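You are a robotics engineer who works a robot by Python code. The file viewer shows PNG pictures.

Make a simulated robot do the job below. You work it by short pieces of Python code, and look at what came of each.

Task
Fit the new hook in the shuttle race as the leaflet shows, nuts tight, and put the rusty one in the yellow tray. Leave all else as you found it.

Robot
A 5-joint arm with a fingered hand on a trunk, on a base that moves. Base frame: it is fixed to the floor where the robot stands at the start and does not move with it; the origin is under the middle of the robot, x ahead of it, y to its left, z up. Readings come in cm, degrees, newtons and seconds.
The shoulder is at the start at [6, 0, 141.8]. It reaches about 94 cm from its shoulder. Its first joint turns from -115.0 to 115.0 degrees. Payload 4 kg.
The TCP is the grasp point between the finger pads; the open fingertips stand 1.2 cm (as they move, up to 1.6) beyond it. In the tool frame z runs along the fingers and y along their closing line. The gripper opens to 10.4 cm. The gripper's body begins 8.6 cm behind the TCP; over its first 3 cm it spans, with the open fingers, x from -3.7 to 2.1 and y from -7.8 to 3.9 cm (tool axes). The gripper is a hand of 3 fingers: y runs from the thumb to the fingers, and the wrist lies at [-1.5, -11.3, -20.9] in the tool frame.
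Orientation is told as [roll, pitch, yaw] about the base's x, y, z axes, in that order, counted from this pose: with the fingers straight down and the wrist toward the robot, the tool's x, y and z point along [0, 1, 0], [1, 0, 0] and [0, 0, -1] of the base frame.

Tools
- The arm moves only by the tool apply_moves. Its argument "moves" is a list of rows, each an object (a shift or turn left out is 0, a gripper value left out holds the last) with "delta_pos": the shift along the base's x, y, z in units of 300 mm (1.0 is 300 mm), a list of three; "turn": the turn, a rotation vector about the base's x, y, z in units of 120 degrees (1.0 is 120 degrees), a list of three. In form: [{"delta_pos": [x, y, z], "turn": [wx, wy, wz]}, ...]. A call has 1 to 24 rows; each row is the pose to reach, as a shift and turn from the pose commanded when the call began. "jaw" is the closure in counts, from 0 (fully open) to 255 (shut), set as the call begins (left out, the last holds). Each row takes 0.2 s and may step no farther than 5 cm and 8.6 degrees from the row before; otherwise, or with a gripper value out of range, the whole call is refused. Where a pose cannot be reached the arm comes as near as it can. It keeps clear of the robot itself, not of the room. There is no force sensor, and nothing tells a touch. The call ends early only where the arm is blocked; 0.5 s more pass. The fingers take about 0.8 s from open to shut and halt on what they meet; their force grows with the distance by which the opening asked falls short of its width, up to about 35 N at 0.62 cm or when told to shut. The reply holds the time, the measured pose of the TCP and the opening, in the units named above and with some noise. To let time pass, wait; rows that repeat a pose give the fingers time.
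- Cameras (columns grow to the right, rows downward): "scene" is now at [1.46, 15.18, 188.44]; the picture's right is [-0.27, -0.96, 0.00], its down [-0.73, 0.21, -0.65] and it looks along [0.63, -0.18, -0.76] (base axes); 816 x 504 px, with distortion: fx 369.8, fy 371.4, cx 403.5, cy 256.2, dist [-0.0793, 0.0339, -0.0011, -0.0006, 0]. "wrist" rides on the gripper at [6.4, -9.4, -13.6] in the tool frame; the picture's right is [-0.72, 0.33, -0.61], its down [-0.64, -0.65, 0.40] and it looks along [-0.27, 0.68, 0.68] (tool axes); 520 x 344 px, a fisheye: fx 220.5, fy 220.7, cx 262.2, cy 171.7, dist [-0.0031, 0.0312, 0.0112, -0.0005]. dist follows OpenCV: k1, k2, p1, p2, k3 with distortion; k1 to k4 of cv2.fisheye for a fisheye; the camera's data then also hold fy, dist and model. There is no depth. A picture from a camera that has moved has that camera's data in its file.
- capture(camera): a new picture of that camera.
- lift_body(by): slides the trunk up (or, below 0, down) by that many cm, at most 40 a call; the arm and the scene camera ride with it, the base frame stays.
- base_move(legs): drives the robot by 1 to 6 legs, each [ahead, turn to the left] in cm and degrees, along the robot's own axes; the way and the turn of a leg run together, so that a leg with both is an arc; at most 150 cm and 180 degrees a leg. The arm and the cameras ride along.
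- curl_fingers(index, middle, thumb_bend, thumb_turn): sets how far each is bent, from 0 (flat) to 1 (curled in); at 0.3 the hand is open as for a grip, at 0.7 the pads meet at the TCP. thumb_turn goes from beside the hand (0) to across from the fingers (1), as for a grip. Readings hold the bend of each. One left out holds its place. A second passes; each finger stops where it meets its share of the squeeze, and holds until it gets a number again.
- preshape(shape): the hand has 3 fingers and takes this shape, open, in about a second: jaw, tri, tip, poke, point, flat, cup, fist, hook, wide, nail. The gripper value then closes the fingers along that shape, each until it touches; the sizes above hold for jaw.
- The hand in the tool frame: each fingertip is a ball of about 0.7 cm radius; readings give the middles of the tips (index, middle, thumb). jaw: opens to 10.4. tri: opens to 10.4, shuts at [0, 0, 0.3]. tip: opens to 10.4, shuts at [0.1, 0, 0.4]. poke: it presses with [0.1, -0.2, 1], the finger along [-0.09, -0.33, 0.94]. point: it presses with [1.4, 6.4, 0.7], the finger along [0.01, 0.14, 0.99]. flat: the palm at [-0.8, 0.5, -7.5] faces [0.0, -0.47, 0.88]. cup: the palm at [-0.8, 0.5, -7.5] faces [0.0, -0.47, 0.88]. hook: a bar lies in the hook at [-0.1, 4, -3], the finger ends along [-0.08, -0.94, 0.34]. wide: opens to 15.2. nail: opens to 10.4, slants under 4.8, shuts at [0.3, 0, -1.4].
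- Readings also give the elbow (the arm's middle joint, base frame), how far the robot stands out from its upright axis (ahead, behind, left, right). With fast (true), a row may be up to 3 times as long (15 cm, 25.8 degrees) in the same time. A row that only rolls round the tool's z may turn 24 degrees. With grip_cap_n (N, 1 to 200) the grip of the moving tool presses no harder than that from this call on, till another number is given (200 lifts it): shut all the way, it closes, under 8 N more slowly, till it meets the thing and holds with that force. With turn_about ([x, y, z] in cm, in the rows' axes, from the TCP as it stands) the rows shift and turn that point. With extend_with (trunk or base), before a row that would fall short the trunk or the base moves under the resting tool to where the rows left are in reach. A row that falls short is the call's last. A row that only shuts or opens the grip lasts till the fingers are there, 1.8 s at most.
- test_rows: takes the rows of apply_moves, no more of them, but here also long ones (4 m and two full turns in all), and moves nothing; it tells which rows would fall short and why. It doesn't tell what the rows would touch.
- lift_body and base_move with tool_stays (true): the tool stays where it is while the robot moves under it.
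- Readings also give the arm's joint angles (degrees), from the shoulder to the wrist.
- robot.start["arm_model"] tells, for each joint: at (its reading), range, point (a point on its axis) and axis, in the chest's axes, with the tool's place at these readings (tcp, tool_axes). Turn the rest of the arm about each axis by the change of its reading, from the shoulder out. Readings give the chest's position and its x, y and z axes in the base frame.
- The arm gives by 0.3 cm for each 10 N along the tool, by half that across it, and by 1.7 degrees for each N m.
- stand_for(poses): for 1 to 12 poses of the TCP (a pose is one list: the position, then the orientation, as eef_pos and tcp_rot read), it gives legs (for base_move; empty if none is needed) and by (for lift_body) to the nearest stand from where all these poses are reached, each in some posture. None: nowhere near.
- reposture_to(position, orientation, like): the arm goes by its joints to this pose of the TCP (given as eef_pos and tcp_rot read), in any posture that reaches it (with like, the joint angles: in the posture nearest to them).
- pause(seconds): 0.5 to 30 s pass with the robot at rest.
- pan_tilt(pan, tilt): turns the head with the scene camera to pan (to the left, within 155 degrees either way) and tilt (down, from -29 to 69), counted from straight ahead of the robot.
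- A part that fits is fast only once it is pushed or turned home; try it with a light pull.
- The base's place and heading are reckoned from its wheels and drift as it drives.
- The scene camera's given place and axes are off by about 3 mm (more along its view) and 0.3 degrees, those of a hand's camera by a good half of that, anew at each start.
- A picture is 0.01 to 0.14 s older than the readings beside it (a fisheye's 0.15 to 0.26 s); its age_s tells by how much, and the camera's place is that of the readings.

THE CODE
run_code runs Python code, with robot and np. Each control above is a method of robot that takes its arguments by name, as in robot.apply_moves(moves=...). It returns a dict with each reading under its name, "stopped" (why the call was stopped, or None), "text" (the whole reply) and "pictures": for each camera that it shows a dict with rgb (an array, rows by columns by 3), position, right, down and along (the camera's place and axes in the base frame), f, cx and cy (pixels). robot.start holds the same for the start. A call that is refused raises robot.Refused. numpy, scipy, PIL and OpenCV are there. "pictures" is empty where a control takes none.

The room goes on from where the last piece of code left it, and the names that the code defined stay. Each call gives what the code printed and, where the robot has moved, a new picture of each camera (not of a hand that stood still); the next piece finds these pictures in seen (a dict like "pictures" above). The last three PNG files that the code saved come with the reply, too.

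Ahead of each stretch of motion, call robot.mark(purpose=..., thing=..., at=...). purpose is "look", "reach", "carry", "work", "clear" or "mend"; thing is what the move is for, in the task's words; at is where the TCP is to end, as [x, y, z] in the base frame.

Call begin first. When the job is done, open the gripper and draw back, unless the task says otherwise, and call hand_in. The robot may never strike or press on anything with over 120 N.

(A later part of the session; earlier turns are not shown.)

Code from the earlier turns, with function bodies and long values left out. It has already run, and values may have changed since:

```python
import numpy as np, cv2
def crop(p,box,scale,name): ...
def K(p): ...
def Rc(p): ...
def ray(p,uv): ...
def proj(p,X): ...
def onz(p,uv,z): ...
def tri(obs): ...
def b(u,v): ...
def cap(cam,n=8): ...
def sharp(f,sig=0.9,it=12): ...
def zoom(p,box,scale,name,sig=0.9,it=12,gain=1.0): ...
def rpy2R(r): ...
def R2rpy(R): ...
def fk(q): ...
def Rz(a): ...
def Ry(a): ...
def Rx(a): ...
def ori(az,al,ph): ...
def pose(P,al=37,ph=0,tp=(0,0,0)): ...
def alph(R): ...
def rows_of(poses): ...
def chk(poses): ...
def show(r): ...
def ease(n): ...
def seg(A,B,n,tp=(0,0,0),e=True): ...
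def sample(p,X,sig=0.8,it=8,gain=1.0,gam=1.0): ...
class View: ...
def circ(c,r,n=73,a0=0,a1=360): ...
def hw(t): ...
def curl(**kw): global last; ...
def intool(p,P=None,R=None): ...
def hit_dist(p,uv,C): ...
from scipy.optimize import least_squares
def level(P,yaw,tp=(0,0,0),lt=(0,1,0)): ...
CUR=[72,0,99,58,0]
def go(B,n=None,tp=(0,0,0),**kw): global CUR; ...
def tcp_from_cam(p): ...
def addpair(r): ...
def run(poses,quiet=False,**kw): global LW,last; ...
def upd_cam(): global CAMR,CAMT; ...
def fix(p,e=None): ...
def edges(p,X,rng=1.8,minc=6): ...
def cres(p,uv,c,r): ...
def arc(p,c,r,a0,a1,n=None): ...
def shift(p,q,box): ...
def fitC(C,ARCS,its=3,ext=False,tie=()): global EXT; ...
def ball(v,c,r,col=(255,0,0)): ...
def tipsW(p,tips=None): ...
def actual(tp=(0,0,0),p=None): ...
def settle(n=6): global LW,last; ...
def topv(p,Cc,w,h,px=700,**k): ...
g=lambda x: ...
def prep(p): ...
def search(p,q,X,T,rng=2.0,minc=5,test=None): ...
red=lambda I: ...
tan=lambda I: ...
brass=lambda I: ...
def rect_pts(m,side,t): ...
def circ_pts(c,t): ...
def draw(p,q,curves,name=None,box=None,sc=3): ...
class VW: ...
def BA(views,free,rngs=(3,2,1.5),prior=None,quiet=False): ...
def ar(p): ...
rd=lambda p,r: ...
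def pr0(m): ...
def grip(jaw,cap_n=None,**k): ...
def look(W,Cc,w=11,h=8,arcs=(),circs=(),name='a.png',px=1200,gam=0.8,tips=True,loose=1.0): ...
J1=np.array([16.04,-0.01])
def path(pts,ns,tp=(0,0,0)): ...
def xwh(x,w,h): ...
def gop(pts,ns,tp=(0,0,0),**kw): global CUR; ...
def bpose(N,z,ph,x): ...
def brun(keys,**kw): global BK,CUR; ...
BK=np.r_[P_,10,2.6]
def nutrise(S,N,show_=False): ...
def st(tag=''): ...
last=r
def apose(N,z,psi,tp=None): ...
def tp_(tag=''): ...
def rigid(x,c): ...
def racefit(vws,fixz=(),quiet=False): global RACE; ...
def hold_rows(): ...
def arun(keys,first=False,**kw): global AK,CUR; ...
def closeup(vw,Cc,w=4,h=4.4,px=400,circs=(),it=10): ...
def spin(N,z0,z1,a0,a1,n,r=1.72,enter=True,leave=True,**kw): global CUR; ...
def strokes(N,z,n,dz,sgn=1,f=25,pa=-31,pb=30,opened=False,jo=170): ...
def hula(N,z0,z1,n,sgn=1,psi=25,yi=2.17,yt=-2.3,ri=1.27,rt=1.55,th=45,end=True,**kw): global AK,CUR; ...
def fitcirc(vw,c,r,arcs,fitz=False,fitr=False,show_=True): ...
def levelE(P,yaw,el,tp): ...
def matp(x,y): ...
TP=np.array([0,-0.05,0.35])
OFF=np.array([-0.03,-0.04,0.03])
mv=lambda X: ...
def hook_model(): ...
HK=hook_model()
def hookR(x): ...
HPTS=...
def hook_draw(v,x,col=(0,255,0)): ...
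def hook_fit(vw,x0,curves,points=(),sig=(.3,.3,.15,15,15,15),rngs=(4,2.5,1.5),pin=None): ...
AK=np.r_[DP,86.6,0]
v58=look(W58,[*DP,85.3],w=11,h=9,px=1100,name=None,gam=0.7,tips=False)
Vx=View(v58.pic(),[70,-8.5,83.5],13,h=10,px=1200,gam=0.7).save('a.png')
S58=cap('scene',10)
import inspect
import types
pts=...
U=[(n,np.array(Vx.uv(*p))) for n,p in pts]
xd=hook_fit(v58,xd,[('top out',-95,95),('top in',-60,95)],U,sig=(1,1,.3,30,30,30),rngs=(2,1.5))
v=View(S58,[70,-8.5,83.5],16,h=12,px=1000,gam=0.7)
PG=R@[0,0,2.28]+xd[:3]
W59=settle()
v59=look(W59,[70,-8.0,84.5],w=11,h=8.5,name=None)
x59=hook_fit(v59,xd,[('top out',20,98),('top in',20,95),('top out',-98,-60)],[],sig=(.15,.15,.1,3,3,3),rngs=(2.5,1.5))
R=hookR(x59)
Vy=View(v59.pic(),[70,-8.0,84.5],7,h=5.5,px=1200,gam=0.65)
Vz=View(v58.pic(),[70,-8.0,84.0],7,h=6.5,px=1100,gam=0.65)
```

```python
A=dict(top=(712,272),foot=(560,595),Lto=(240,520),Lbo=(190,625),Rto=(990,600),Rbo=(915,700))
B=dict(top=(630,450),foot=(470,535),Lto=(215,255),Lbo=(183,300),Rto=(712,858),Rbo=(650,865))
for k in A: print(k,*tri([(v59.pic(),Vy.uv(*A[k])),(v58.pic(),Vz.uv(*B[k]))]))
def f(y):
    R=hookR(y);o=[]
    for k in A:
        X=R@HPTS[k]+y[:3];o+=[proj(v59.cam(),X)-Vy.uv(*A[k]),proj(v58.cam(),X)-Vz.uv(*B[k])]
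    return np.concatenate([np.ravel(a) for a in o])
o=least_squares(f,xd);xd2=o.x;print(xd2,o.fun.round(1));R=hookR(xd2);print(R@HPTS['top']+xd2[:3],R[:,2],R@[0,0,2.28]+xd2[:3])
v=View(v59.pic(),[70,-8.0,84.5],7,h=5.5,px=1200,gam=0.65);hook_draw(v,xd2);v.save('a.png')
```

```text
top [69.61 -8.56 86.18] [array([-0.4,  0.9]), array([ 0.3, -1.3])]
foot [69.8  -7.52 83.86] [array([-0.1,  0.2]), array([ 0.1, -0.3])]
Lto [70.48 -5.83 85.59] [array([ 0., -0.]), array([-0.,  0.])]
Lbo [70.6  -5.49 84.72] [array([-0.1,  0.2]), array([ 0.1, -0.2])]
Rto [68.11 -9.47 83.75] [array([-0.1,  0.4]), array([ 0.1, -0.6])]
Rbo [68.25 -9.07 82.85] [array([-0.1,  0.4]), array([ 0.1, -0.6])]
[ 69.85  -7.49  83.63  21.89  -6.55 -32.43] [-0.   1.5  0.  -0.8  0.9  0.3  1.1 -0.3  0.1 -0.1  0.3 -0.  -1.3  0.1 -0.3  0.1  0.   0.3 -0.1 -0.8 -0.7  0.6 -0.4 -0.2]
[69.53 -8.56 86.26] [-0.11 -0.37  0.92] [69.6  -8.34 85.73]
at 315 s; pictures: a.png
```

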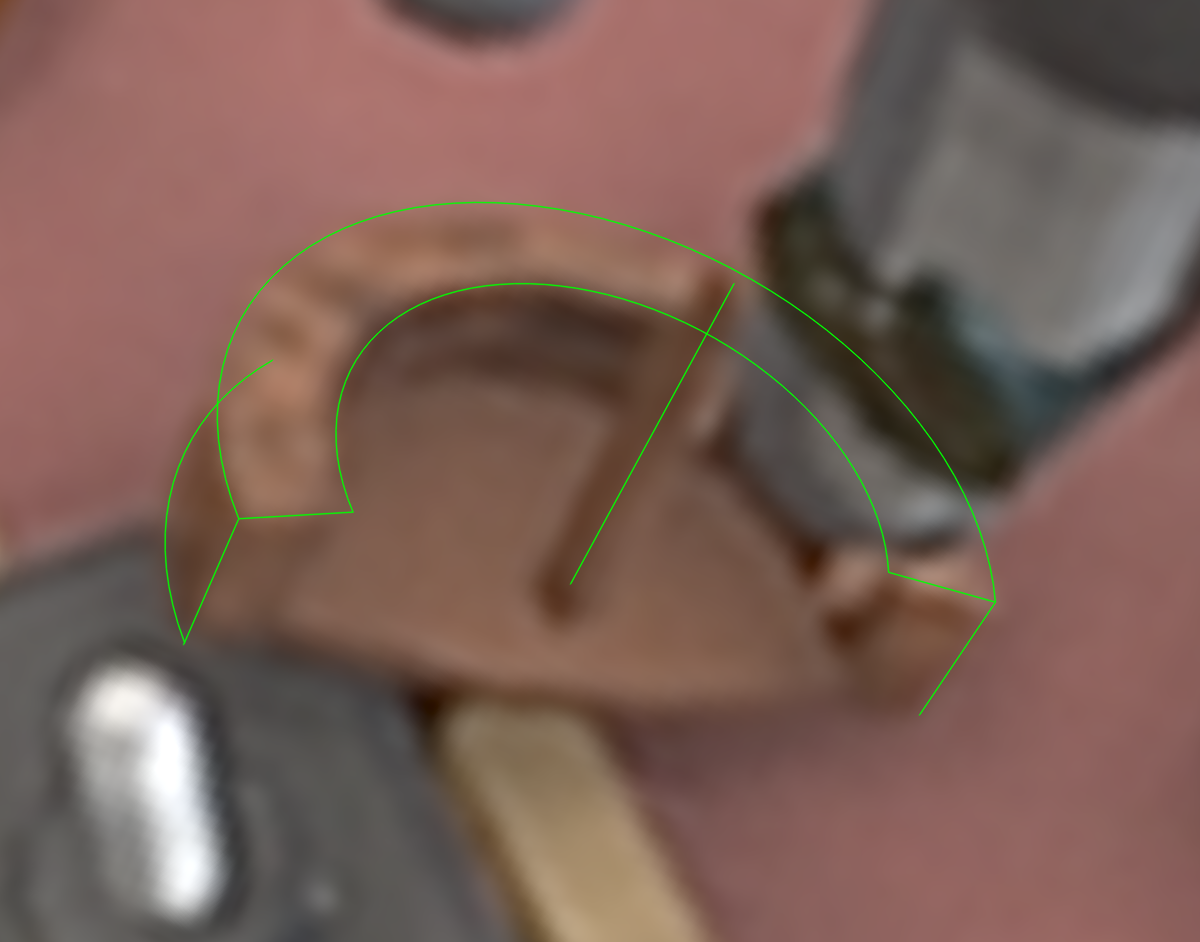

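```python
PG=np.array([69.66,-8.39,85.62])
robot.mark(purpose="mend",thing="rusty hook",at=[PG[0],PG[1],PG[2]+0.35])
arun([(PG[:2],PG[2],0,3)])
grip(255,6);tp_('shut')
robot.mark(purpose="carry",thing="rusty hook",at=[PG[0],PG[1]-0.5,89.0])
arun([(PG[:2]+[0,-0.1],86.4,0,2),(PG[:2]+[0,-0.6],88.7,0,3)])
W60=settle();tp_()
v60=look(W60,[69.7,-8.5,87.2],w=9,h=7,name='a.png',gam=0.65,tips=False)
```

```text
t 316.1 stopped None pos [69.76, -8.34, 85.96] rot [-1.3, -0.1, -8.8] open 1.98 tips [[0.02, 1.81, 0.44], [-0.95, -0.4, -4.68], [0.02, -2.01, 0.28]] bend [0.61, 0.93, 0.62, 1.0] q [10.4, 49.0, 0.0, 112.4, 0.0, -18.5, -2.0]
  cmd [69.74 -8.35 85.94] [-1.11  0.   -8.84] err [0.02 0.01 0.02] [-0.2  -0.07  0.04]
  by camera [69.75 -8.64 85.89] err [ 0.01 -0.29 -0.05] [-0.24 -0.13  0.1 ]
t 317.7 stopped None pos [69.75, -8.35, 85.97] rot [-1.3, -0.1, -8.8] open 0.0 tips [[0.22, 0.75, 0.48], [-0.96, -0.37, -5.18], [-0.01, -0.7, 0.35]] bend [0.67, 0.96, 0.7, 1.0] q [10.4, 48.9, 0.0, 112.4, 0.0, -18.5, -2.0]
  cmd [69.74 -8.35 85.94] [-1.11  0.   -8.84] err [0.01 0.   0.03] [-0.2  -0.07  0.04]
  by camera [69.75 -8.65 85.9 ] err [ 0.01 -0.3  -0.04] [-0.24 -0.14  0.09]
shut open 0.0 [[0.22, 0.75, 0.48], [-0.01, -0.7, 0.35]] pos err [0.01 0.   0.03] rot err [-0.2  -0.07  0.04]
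t 319.2 stopped None pos [69.63, -9.07, 88.93] rot [-1.3, -0.2, -9.3] open 0.0 tips [[0.22, 0.75, 0.48], [-0.9, -0.3, -5.84], [-0.01, -0.7, 0.35]] bend [0.67, 1.0, 0.7, 1.0] q [11.1, 44.3, 0.0, 113.9, 0.0, -15.4, -2.1]
  cmd [69.74 -8.95 89.02] [-1.11  0.   -9.46] err [-0.11 -0.12 -0.09] [-0.22 -0.17  0.16]
  by camera [69.63 -8.99 89.  ] err [-0.11 -0.03 -0.02] [-0.17 -0.13  0.22]
 open 0.0 [[0.22, 0.75, 0.48], [-0.01, -0.7, 0.35]] pos err [-0.1  -0.08 -0.12] rot err [-0.21 -0.07  0.16]
tool [69.76 -8.96 89.02] [-1.24 -0.13 -9.3 ] d [ 0.12  0.03  0.09  0.03 -0.02 -0.04] off cmd [ 0.02 -0.01  0.  ] rms 0.14
at 320 s; pictures: scene, wrist, a.png
```

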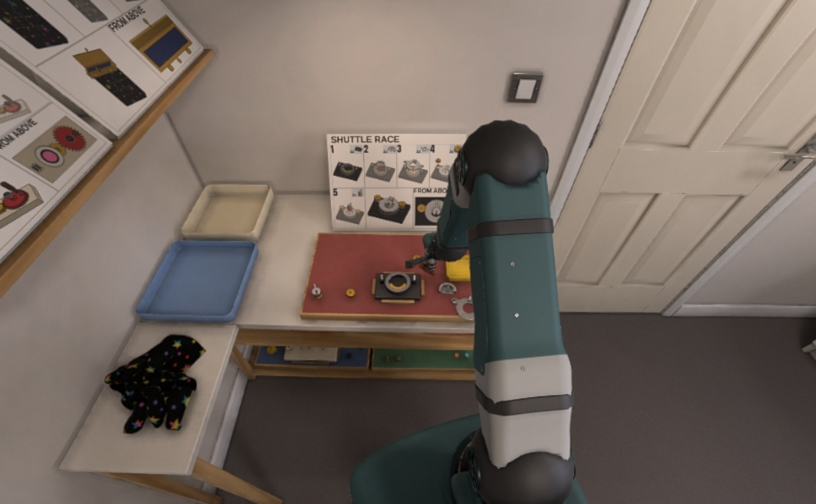

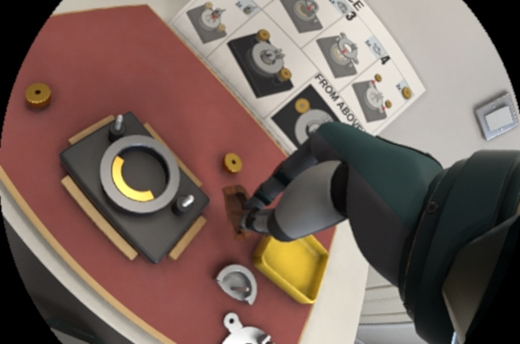

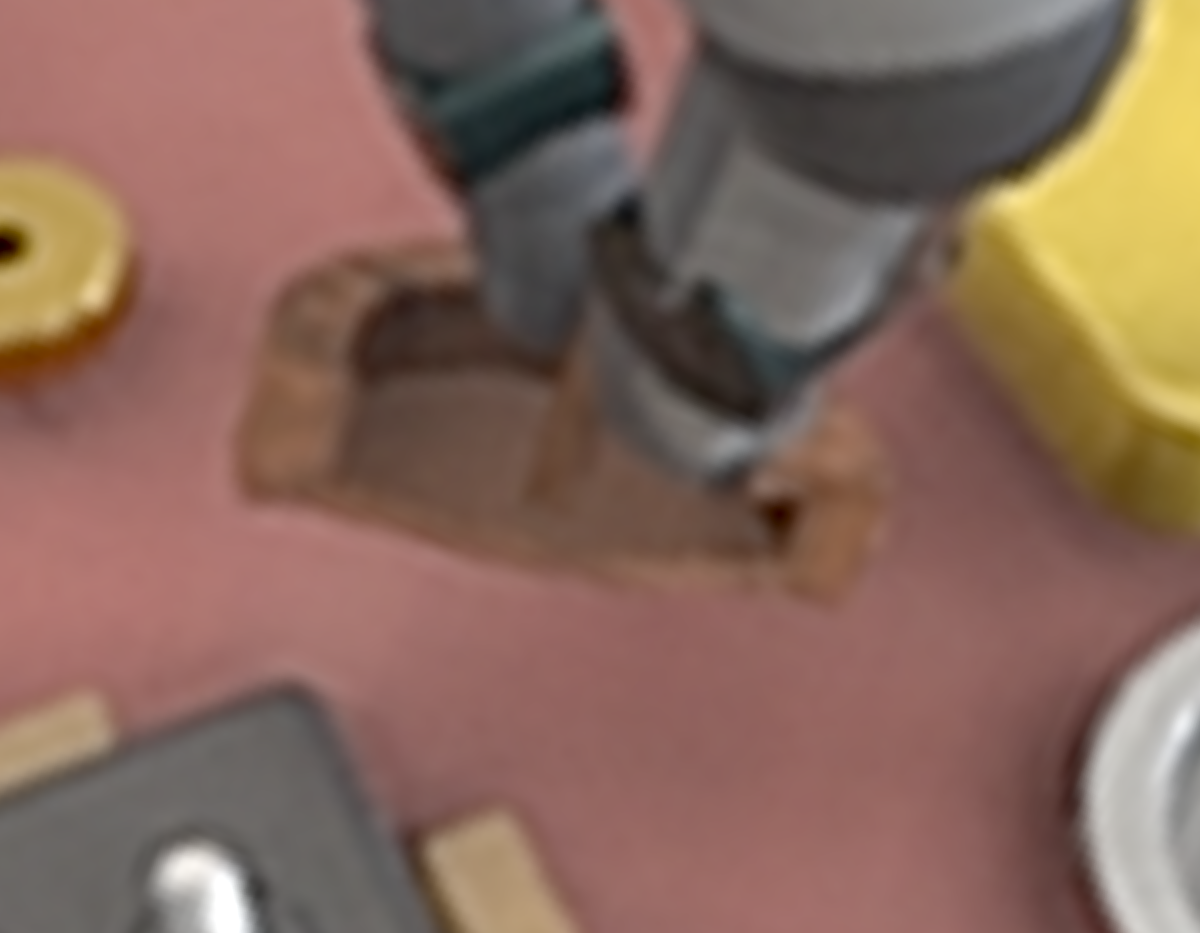

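```python
V=v60.v;P60,R60=v60.tool()
U=[(n,np.array(V.uv(*p))) for n,p in [('Lto',(258,372)),('Lbo',(243,497)),('Lti',(352,372)),('Rto',(885,490)),('Rbo',(838,605)),('foot',(548,488))]]
pc=P60+R60@np.array([0.1,0.02,0.42])
x60=hook_fit(v60,[*(pc-[0,-0.5,2.2]),15,5,-25],[],U,sig=(1,1,1,30,30,30),rngs=(1,),pin=(pc,2.28))
x60=hook_fit(v60,x60,[('top out',20,90),('top in',20,90)],U,sig=(1,1,1,30,30,30),rngs=(2,1.5),pin=(pc,2.28))
hook_draw(V,x60);V.save('a.png');R=hookR(x60);print('axis in tool',R60.T@R[:,2],'axis',R[:,2]); print('lowest',(HK['bot out'](np.linspace(-102,102,50))[0]@R.T+x60[:3])[:,2].min()-pc[2], x60[:3]-pc)
```

```text
hook [70.0, -8.17, 86.57, 24.06, 5.49, -43.06] +- [0.07, 0.08, 0.09, 2.88, 2.5, 2.47] med 0.36
hook [69.99, -8.14, 86.61, 25.65, 6.21, -41.8] +- [0.05, 0.05, 0.08, 1.36, 0.73, 1.7] med 0.42
axis in tool [-0.43  0.18 -0.89] axis [ 0.1  -0.43  0.9 ]
lowest -3.031909400557595 [ 0.2   0.74 -1.99]
at 320 s; pictures: a.png
```

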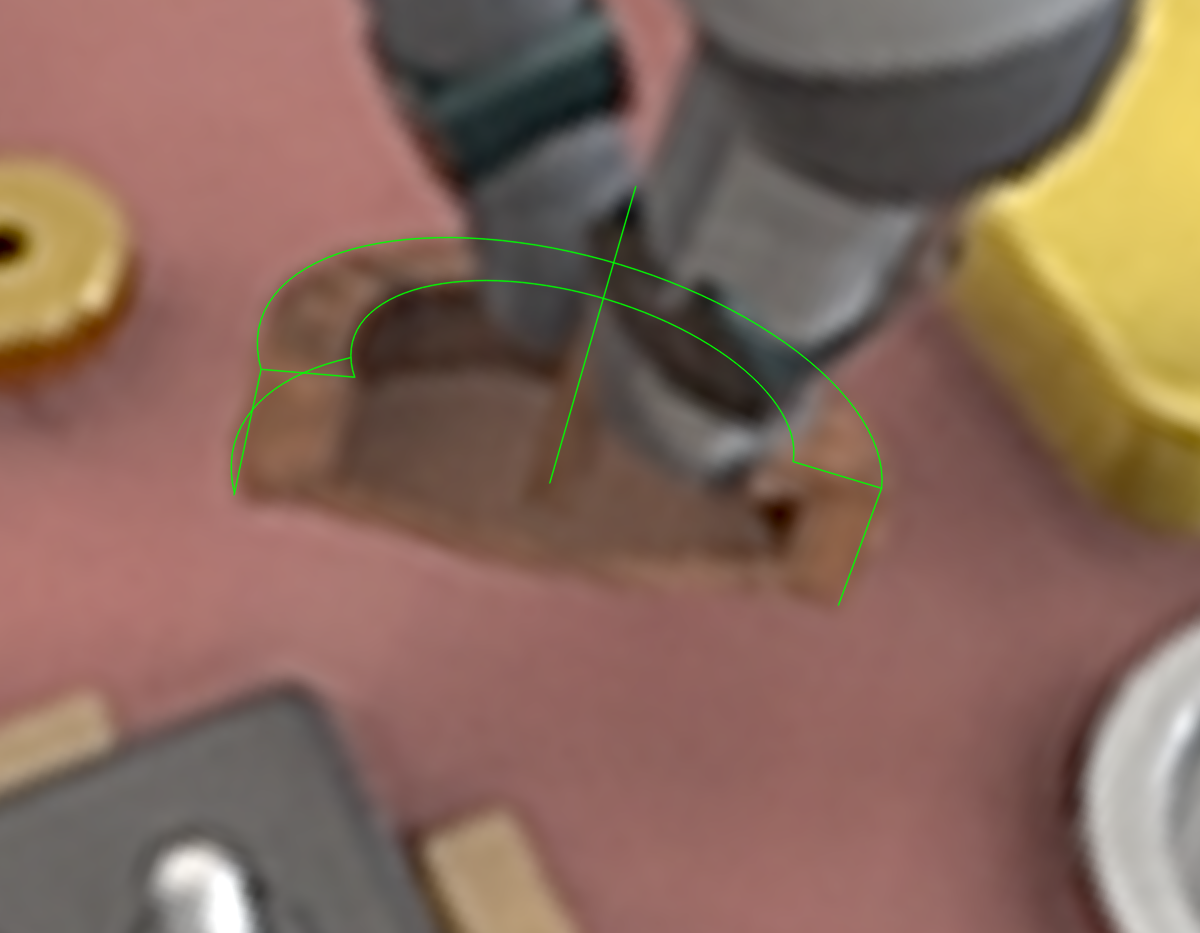

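```python
T1=np.array([69.3,-19.95]);T2=T1+0.85*np.array([.34,.94])
robot.mark(purpose="carry",thing="rusty hook",at=[T2[0],T2[1],85.9])
arun([((69.5,-15.5),88.9,0,3),(T1,88.4,0,3),(T1,86.0,0,4),(T2,85.55,0,3)])
W61=settle();tp_()
v61=look(W61,[69.8,-19.5,84.0],w=13,h=10,name='a.png',gam=0.7,tips=False)
```

```text
t 322.6 stopped None pos [69.59, -19.09, 86.02] rot [-1.1, 0.0, -19.8] open 0.0 tips [[0.1, 0.79, 0.37], [-0.87, -0.42, -5.38], [0.06, -0.82, 0.25]] bend [0.68, 0.97, 0.7, 1.0] q [21.1, 51.0, 0.0, 106.8, 0.0, -14.8, -1.7]
  cmd [ 69.67 -19.12  85.87] [ -1.06  -0.   -19.62] err [-0.08  0.03  0.15] [-0.04  0.01 -0.18]
  by camera [ 69.57 -19.2   85.91] err [-0.1  -0.08  0.04] [ 0.11  0.05 -0.09]
 open 0.0 [[0.1, 0.79, 0.37], [0.06, -0.82, 0.25]] pos err [-0.07  0.03  0.15] rot err [-0.    0.11 -0.18]
tool [ 69.7  -19.11  85.89] [ -0.98   0.07 -19.84] d [ 0.12  0.04 -0.07  0.03 -0.04 -0.07] off cmd [0.04 0.02 0.02] rms 0.12
at 323 s; pictures: scene, wrist, a.png
```

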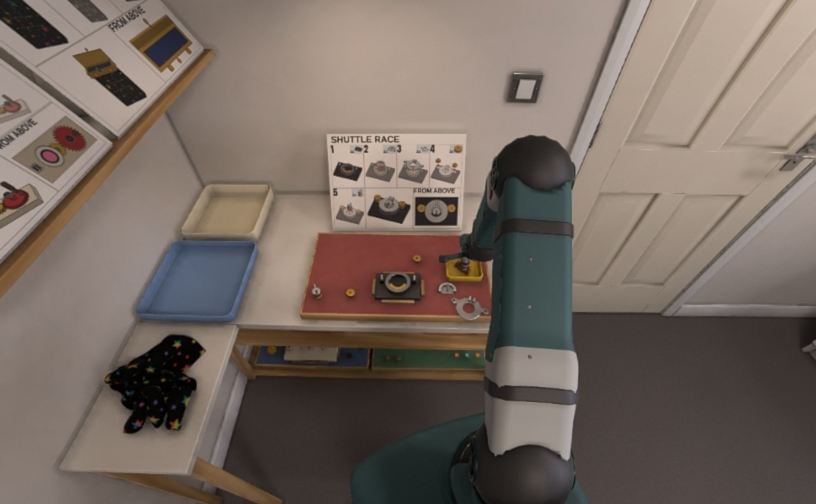

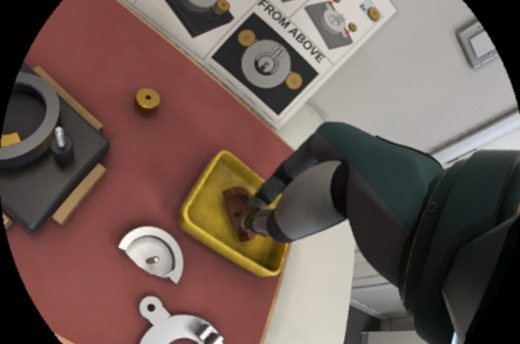

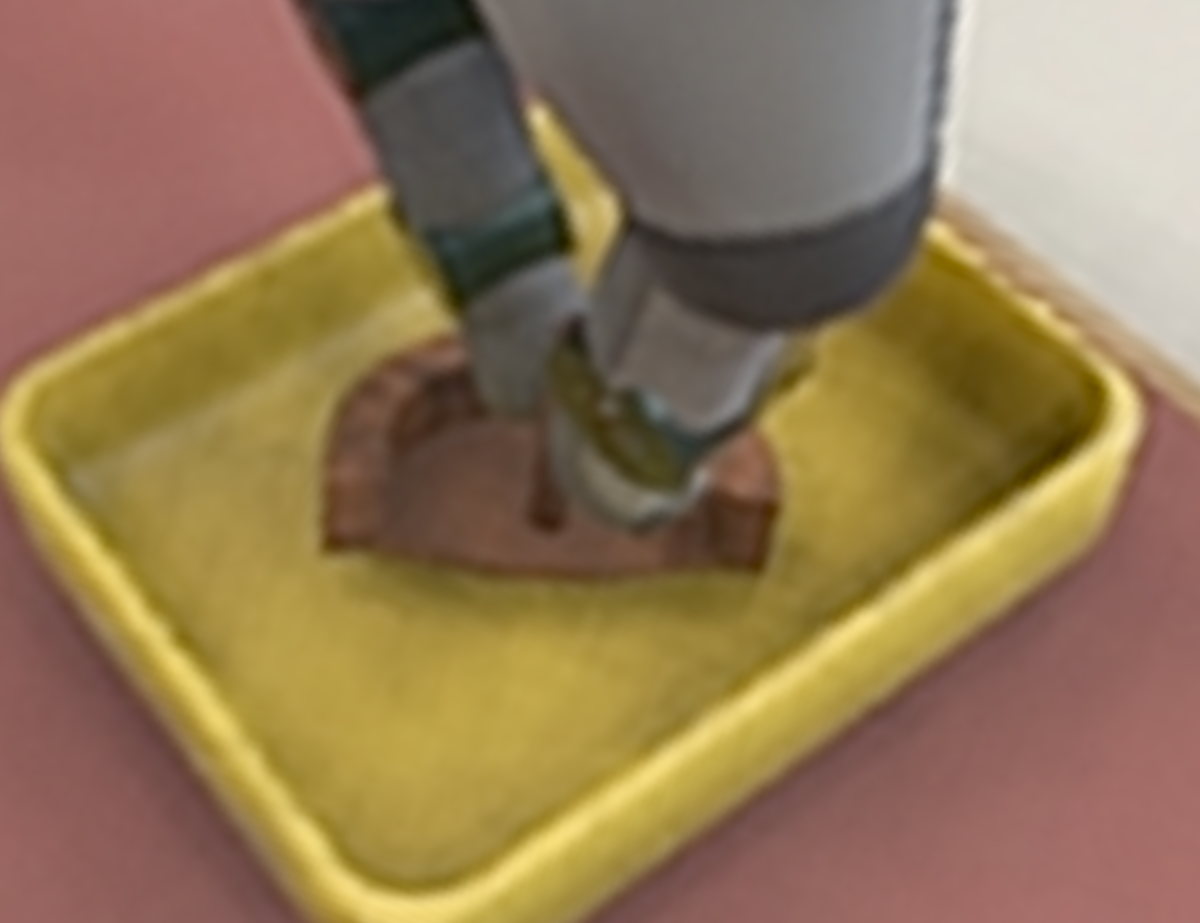

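```python
def bpose(k,tp=None):
    tp=TP if tp is None else tp
    P=np.array(k[:3],float)-OFF;a=np.degrees(np.arctan2(*(P[:2]-J1)[::-1]));e=np.radians(k[4])
    return P,level(P,a+k[3],tp,lt=(0,np.cos(e),np.sin(e)))
def brun(keys,first=False,**kw):
    "keys: (N,z,psi,el,rows)"
    global BK,AK,CUR
    ps=hold_rows() if first else []
    for N,z,psi,el,n in keys:
        B=np.r_[N,z,psi,el]
        for t in (ease(n) if n<6 else np.interp(np.arange(1,n+1),[0,1,n-1,n],[0,.6,n-1.4,n-.8])/(n-.8)):
            P,o=bpose(BK+(B-BK)*t);ps.append(pose(P,*o,TP))
        BK=B
    c=chk(ps)
    if c[1][1]>8.55: kw['fast']=True
    r=run(ps,**kw);CUR=[*P,*o];AK=BK[:4].copy()
    if r['stopped']: raise RuntimeError(r['stopped'])
    return r
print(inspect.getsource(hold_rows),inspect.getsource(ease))
BK=np.r_[AK,0.]
robot.mark(purpose="clear",thing="rusty hook",at=[T2[0],T2[1],88.2])
brun([(T2,87.8,0,0,3)],first=True,jaw=212);tp_()
TP=np.array([0.05,0,0.36]);HP_=np.array([64.39,-12.4])
robot.mark(purpose="reach",thing="new hook",at=[64.4,-12.4,87.4])
brun([((66.3,-14.9),88.1,9,6.5,3),(HP_,87.1,14.7,10.4,3)])
W62=settle();tp_()
v62=look(W62,[64.6,-12.4,84.2],w=9,h=7,name=None,gam=0.8)
xn0=np.array([64.39,-12.4,82.7,0,0,-16.5]);hook_draw(v62.v,xn0);v62.v.save('a.png')
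```

```text
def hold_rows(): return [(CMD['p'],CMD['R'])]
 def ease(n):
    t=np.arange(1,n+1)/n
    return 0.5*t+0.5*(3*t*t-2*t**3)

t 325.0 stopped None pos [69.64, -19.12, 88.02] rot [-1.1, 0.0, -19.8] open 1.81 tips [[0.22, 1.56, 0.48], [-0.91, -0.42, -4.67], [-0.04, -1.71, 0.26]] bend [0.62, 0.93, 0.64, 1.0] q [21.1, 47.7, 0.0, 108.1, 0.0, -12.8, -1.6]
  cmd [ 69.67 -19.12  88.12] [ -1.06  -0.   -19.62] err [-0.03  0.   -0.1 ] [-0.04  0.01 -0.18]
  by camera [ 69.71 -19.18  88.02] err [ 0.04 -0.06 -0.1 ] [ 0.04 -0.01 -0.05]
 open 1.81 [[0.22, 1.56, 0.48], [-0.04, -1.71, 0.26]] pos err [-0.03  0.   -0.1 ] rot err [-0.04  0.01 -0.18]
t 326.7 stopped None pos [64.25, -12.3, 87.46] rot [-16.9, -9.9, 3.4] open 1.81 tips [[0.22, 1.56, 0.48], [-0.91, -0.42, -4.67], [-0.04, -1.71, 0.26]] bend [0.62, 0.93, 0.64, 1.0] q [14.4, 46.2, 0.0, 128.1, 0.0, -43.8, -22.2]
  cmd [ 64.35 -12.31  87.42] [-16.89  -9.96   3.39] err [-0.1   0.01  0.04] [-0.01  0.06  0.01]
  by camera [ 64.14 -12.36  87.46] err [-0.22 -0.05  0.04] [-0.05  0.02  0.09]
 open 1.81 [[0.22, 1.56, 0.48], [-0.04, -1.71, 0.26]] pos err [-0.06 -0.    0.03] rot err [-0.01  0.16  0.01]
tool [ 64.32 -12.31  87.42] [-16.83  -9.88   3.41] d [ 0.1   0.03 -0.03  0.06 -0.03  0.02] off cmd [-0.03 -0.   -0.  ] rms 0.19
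at 327 s; pictures: scene, wrist, a.png
```

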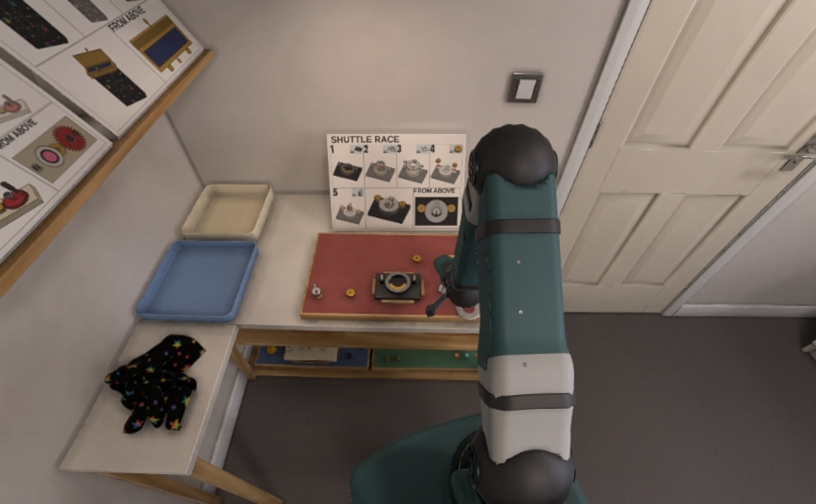

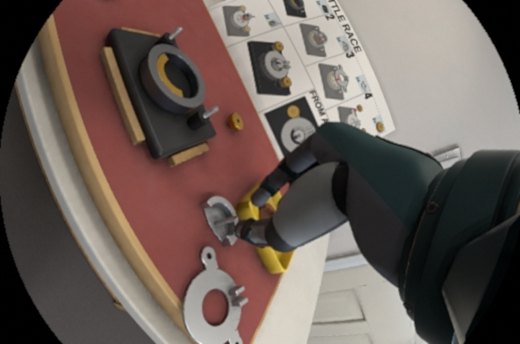

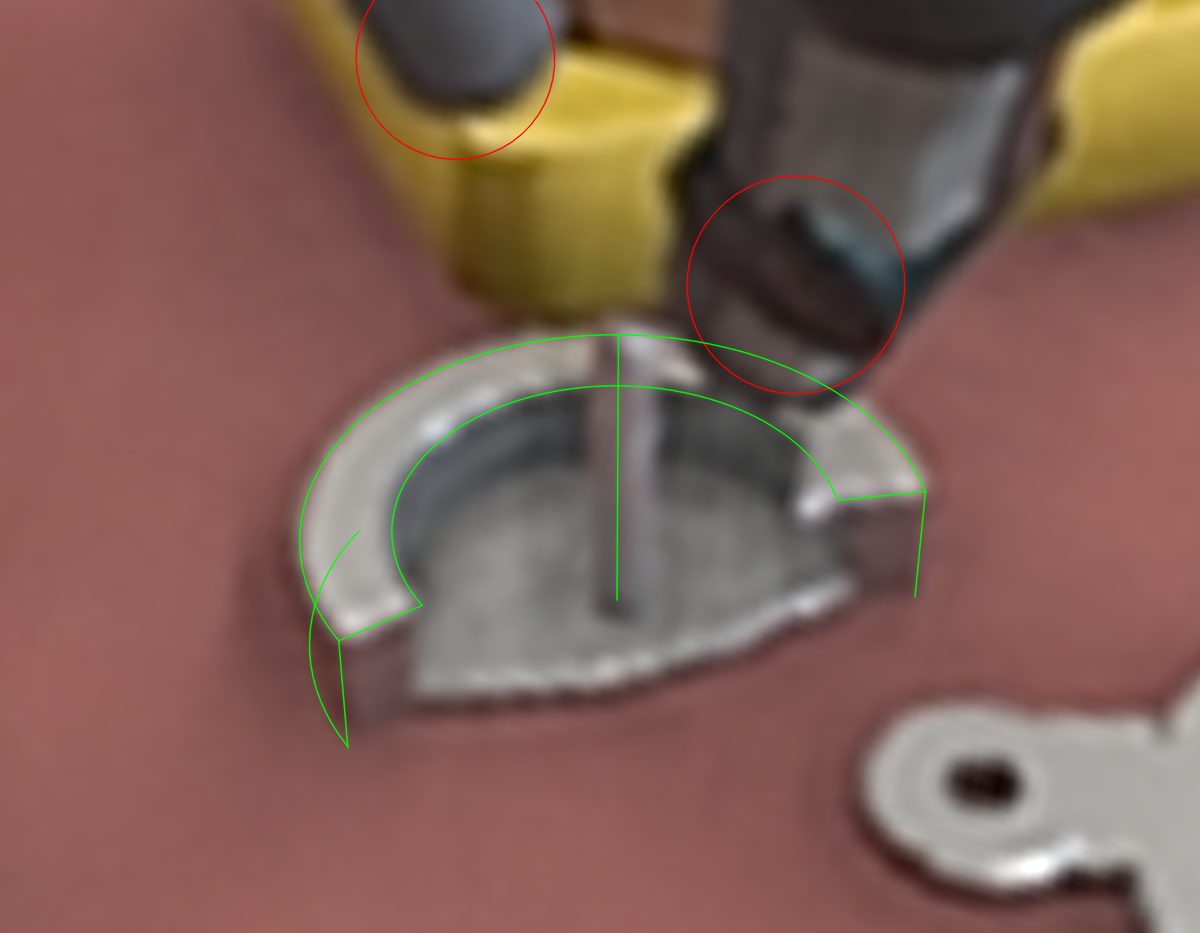

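```python
HP_=np.array([64.40,-12.45])
robot.mark(purpose="reach",thing="new hook",at=[64.4,-12.4,85.3])
brun([(HP_,84.95,14.7,10.4,3)])
grip(255,6);tp_('shut')
W63=settle();tp_()
v63=look(W63,[64.6,-12.4,84.0],w=8,h=6,name=None,gam=0.8,tips=False)
v63.v.save('b.png')
x63=hook_fit(v63,xn0,[('top out',30,98),('top in',30,98)],[],sig=(.15,.15,.05,3,3,8),rngs=(2.5,1.5))
hook_draw(v63.v,x63);v63.v.save('a.png')
```

```text
t 328.2 stopped None pos [64.27, -12.35, 85.33] rot [-16.9, -9.8, 3.3] open 1.81 tips [[0.22, 1.56, 0.48], [-0.91, -0.42, -4.67], [-0.04, -1.71, 0.26]] bend [0.62, 0.93, 0.64, 1.0] q [14.5, 50.3, 0.0, 126.2, 0.0, -45.9, -22.1]
  cmd [ 64.36 -12.36  85.27] [-16.89  -9.96   3.33] err [-0.09  0.01  0.06] [-0.01  0.16 -0.04]
  by camera [ 64.34 -12.41  85.31] err [-0.03 -0.06  0.03] [-0.07  0.19  0.03]
t 329.7 stopped None pos [64.26, -12.34, 85.36] rot [-16.9, -9.8, 3.3] open 0.22 tips [[0.14, 0.83, 0.41], [-0.84, -0.41, -5.05], [-0.01, -0.65, 0.29]] bend [0.69, 0.95, 0.7, 1.0] q [14.5, 50.2, 0.0, 126.2, 0.0, -45.9, -22.1]
  cmd [ 64.36 -12.36  85.27] [-16.89  -9.96   3.33] err [-0.1   0.02  0.09] [-0.01  0.16 -0.04]
  by camera [ 64.33 -12.4   85.33] err [-0.03 -0.05  0.05] [-0.07  0.17  0.03]
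shut open 0.22 [[0.14, 0.83, 0.41], [-0.01, -0.65, 0.29]] pos err [-0.1   0.02  0.09] rot err [-0.01  0.16 -0.04]
 open 0.19 [[0.12, 0.9, 0.39], [0.01, -0.69, 0.39]] pos err [-0.1   0.02  0.09] rot err [-0.01  0.16 -0.04]
tool [ 64.33 -12.32  85.2 ] [-16.91  -9.79   3.36] d [ 0.03  0.05 -0.14  0.03  0.01  0.02] off cmd [-0.04  0.03 -0.07] rms 0.19
hook [64.14, -12.53, 82.69, -0.09, -0.17, -16.13] +- [0.09, 0.1, 0.05, 2.32, 1.86, 7.98] med 0.37
at 330 s; pictures: scene, wrist, b.png, a.png
```

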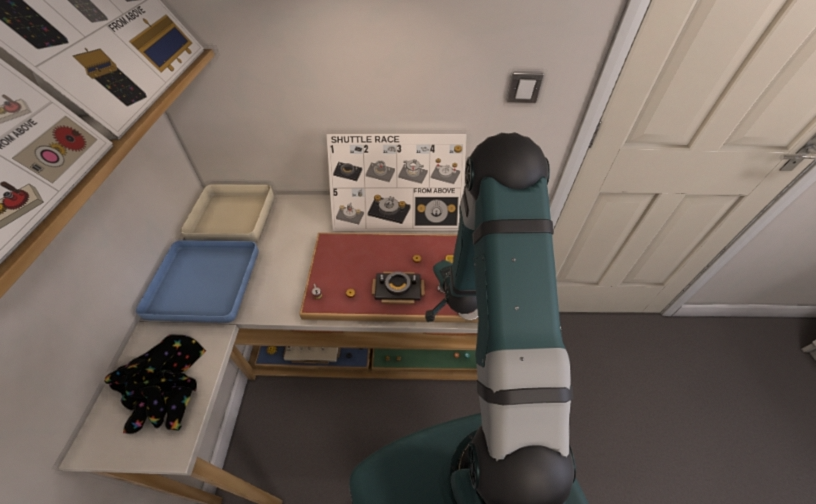

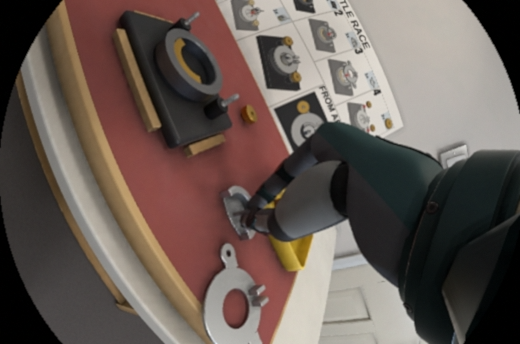

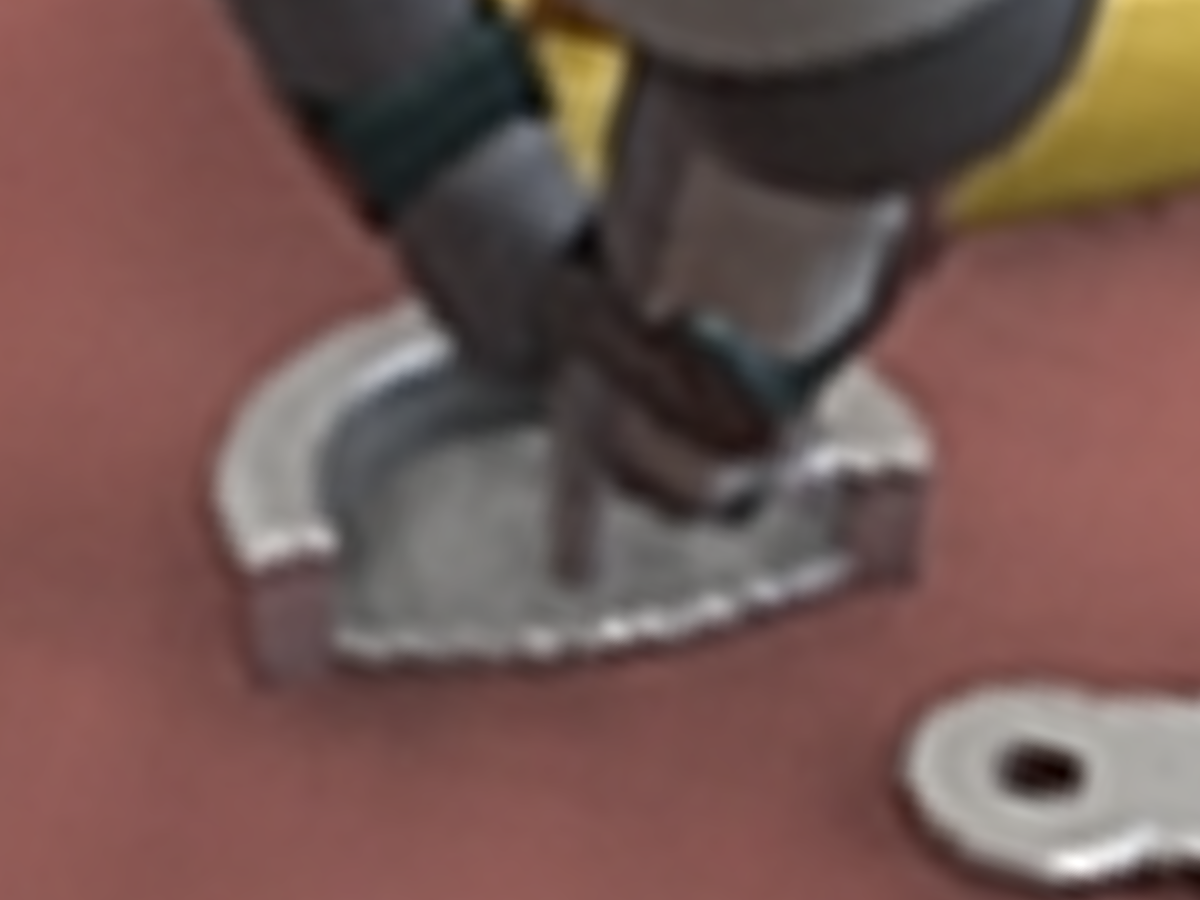

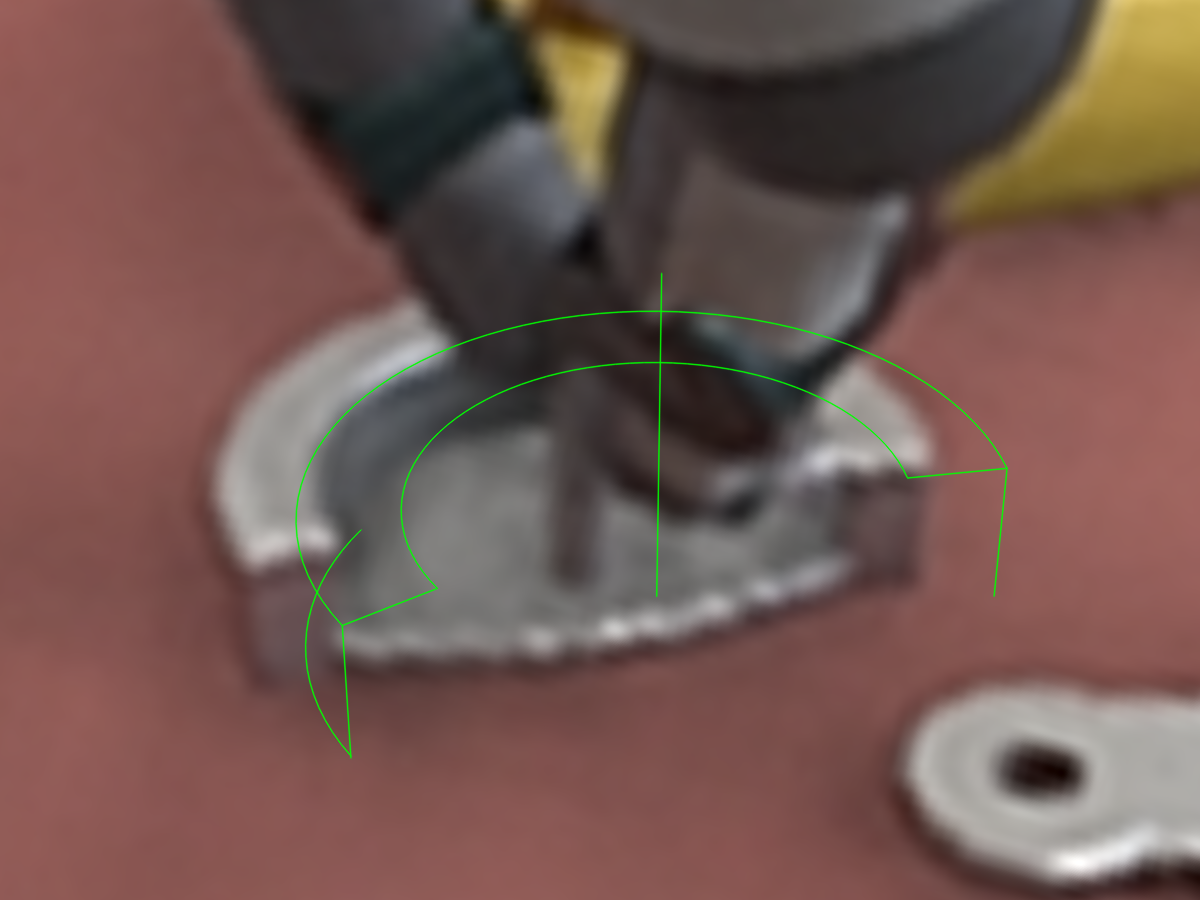

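```python
def hfit(vw,pts,x0,name='a.png',zpin=2.25,sig=(1,1,1,30,30,30),usepin=True,curves=[('top out',40,95),('top in',40,95)]):
    V=vw.v;P,R=vw.tool();t=np.array(last['fingertips']);pc=P+R@((t[0]+t[2])/2)
    U=[(n,np.array(V.uv(*p))) for n,p in pts.items()]
    pin=(pc,zpin) if usepin else None
    x=hook_fit(vw,x0,[],U,sig=sig,rngs=(1,),pin=pin)
    x=hook_fit(vw,x,curves,U,sig=sig,rngs=(1.5,1.2),pin=pin)
    v=View(vw.pic(),x[:3]+[0,0,1.2],8,h=6,px=1200,gam=0.8);hook_draw(v,x);v.save(name)
    Rh=hookR(x);print('pinch',pc,'in hook',Rh.T@(pc-x[:3]),'axis in tool',R.T@Rh[:,2],'lowest',(HK['bot out'](np.linspace(-102,102,50))[0]@Rh.T+x[:3])[:,2].min())
    return x
x63=hfit(v63,dict(Lto=(243,572),Lti=(337,555),Lbo=(256,692),Rto=(930,470),Rbo=(915,587),foot=(572,572)),xn0)
```

```text
hook [64.9, -12.41, 82.61, -2.53, -4.73, -23.64] +- [0.08, 0.07, 0.06, 2.17, 2.8, 1.76] med 0.28
hook [64.86, -12.34, 82.63, -0.9, -3.08, -22.28] +- [0.09, 0.07, 0.06, 1.79, 1.54, 1.68] med 0.46
pinch [ 64.5  -12.36  84.83] in hook [-0.2  -0.15  2.22] axis in tool [-0.27  0.12 -0.96] lowest 82.60710561032754
at 330 s; pictures: a.png
```

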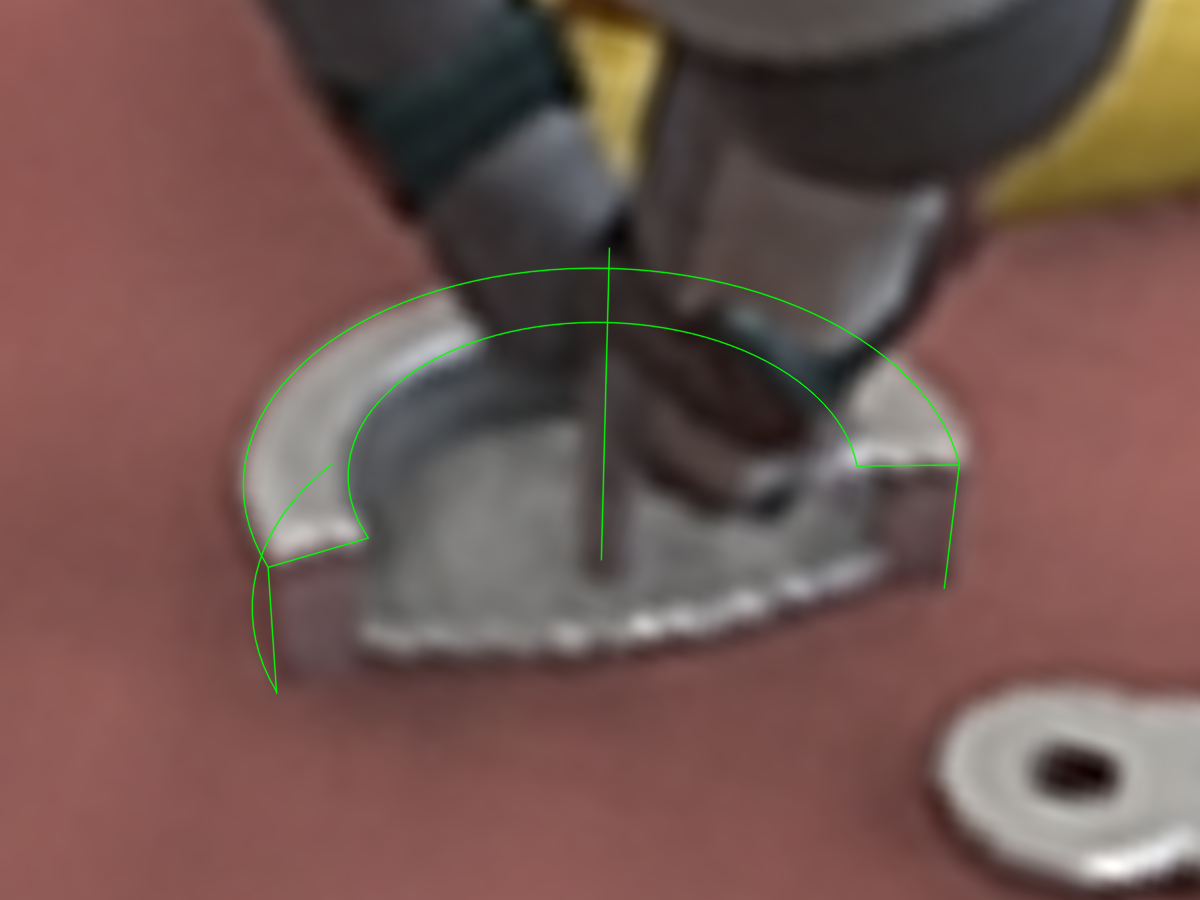

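```python
robot.mark(purpose="carry",thing="new hook",at=[64.4,-12.4,85.3])
brun([(HP_,84.90,5.8,7.5,3)])
W64=settle();tp_()
v64=look(W64,[64.7,-12.4,84.0],w=8,h=6,name='b.png',gam=0.8,tips=False)
```

```text
t 331.2 stopped None pos [64.25, -12.49, 85.23] rot [-6.9, -7.5, -7.8] open 0.04 tips [[0.12, 0.9, 0.39], [-0.86, -0.42, -5.36], [0.01, -0.69, 0.39]] bend [0.68, 0.97, 0.7, 1.0] q [15.5, 48.9, 0.0, 124.4, 0.0, -38.3, -9.6]
  cmd [ 64.38 -12.41  85.23] [-6.84 -7.45 -7.68] err [-0.13 -0.08 -0.  ] [-0.07 -0.04 -0.13]
  by camera [ 64.24 -12.49  85.12] err [-0.14 -0.08 -0.12] [ 0.02 -0.09 -0.12]
 open 0.04 [[0.12, 0.9, 0.39], [0.01, -0.69, 0.39]] pos err [-0.13 -0.09 -0.  ] rot err [-0.08 -0.14 -0.13]
tool [ 64.44 -12.43  85.22] [-6.76 -7.6  -7.81] d [ 0.2   0.08  0.05  0.11 -0.04  0.01] off cmd [ 0.06 -0.02 -0.01] rms 0.17
at 332 s; pictures: scene, wrist, b.png
```

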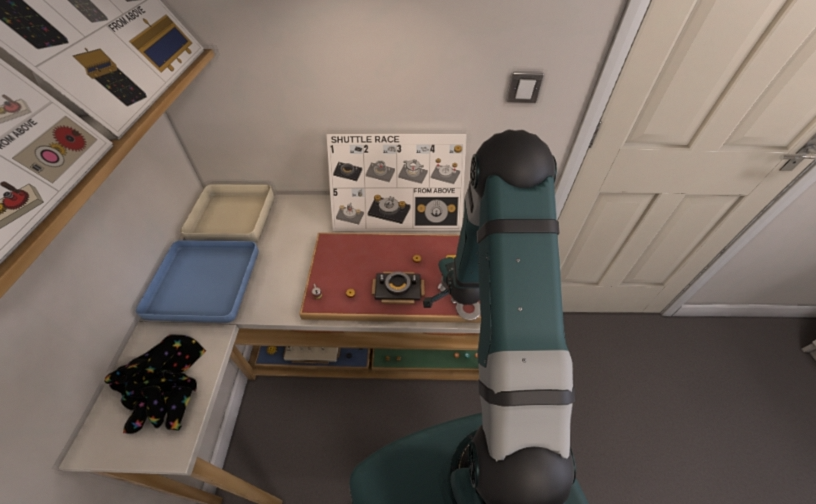

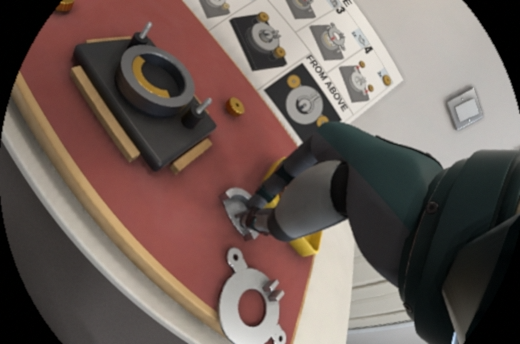

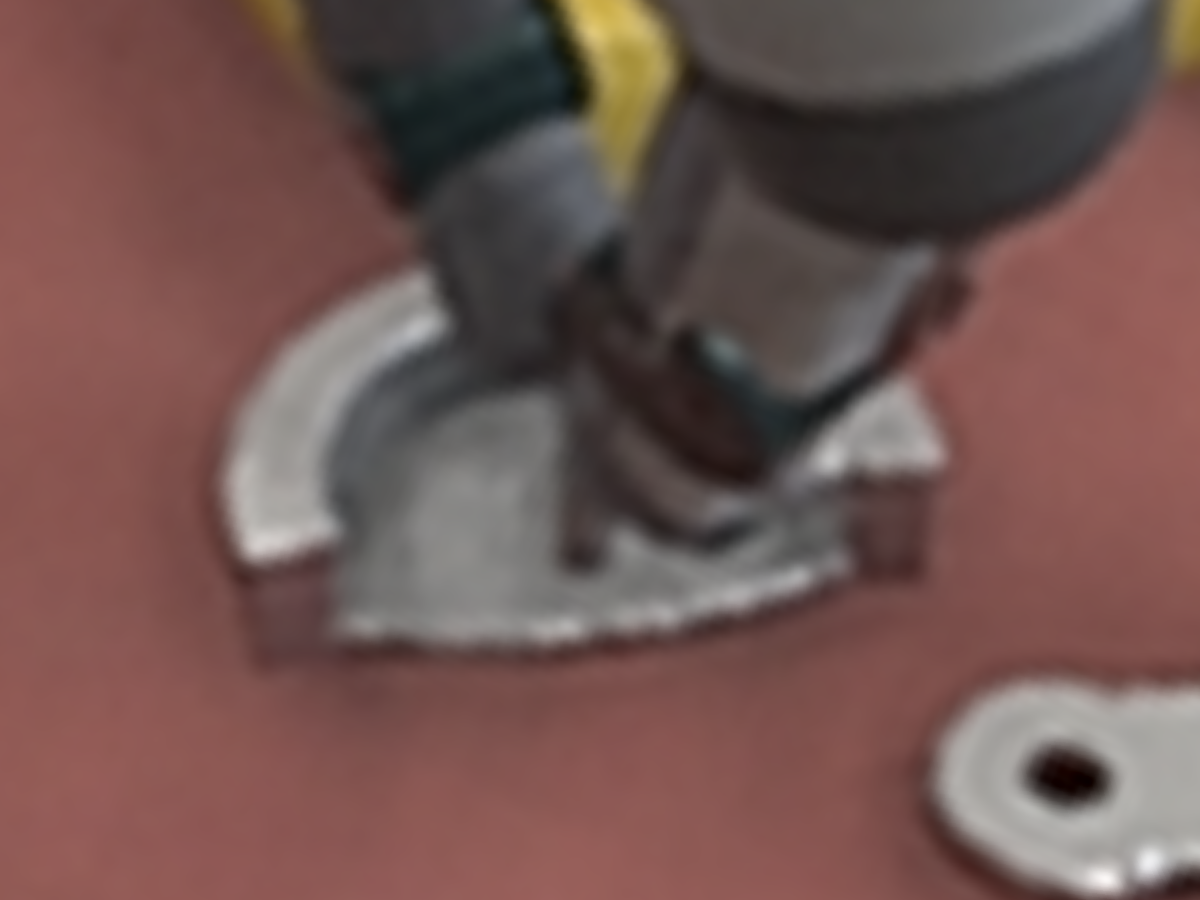

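```python
x64=hfit(v64,dict(Lto=(240,568),Lti=(340,545),Lbo=(256,668),Rto=(943,465),Rbo=(922,580),foot=(582,552)),x63)
```

```text
hook [64.94, -12.45, 82.62, -2.44, -3.14, -31.44] +- [0.06, 0.07, 0.06, 2.35, 2.75, 1.82] med 0.33
hook [64.94, -12.43, 82.62, -1.77, -1.61, -31.28] +- [0.06, 0.06, 0.06, 2.04, 1.54, 1.68] med 0.46
pinch [ 64.6  -12.43  84.84] in hook [-0.2  -0.2   2.23] axis in tool [-0.09  0.1  -0.99] lowest 82.59678462846534
at 332 s; pictures: a.png
```

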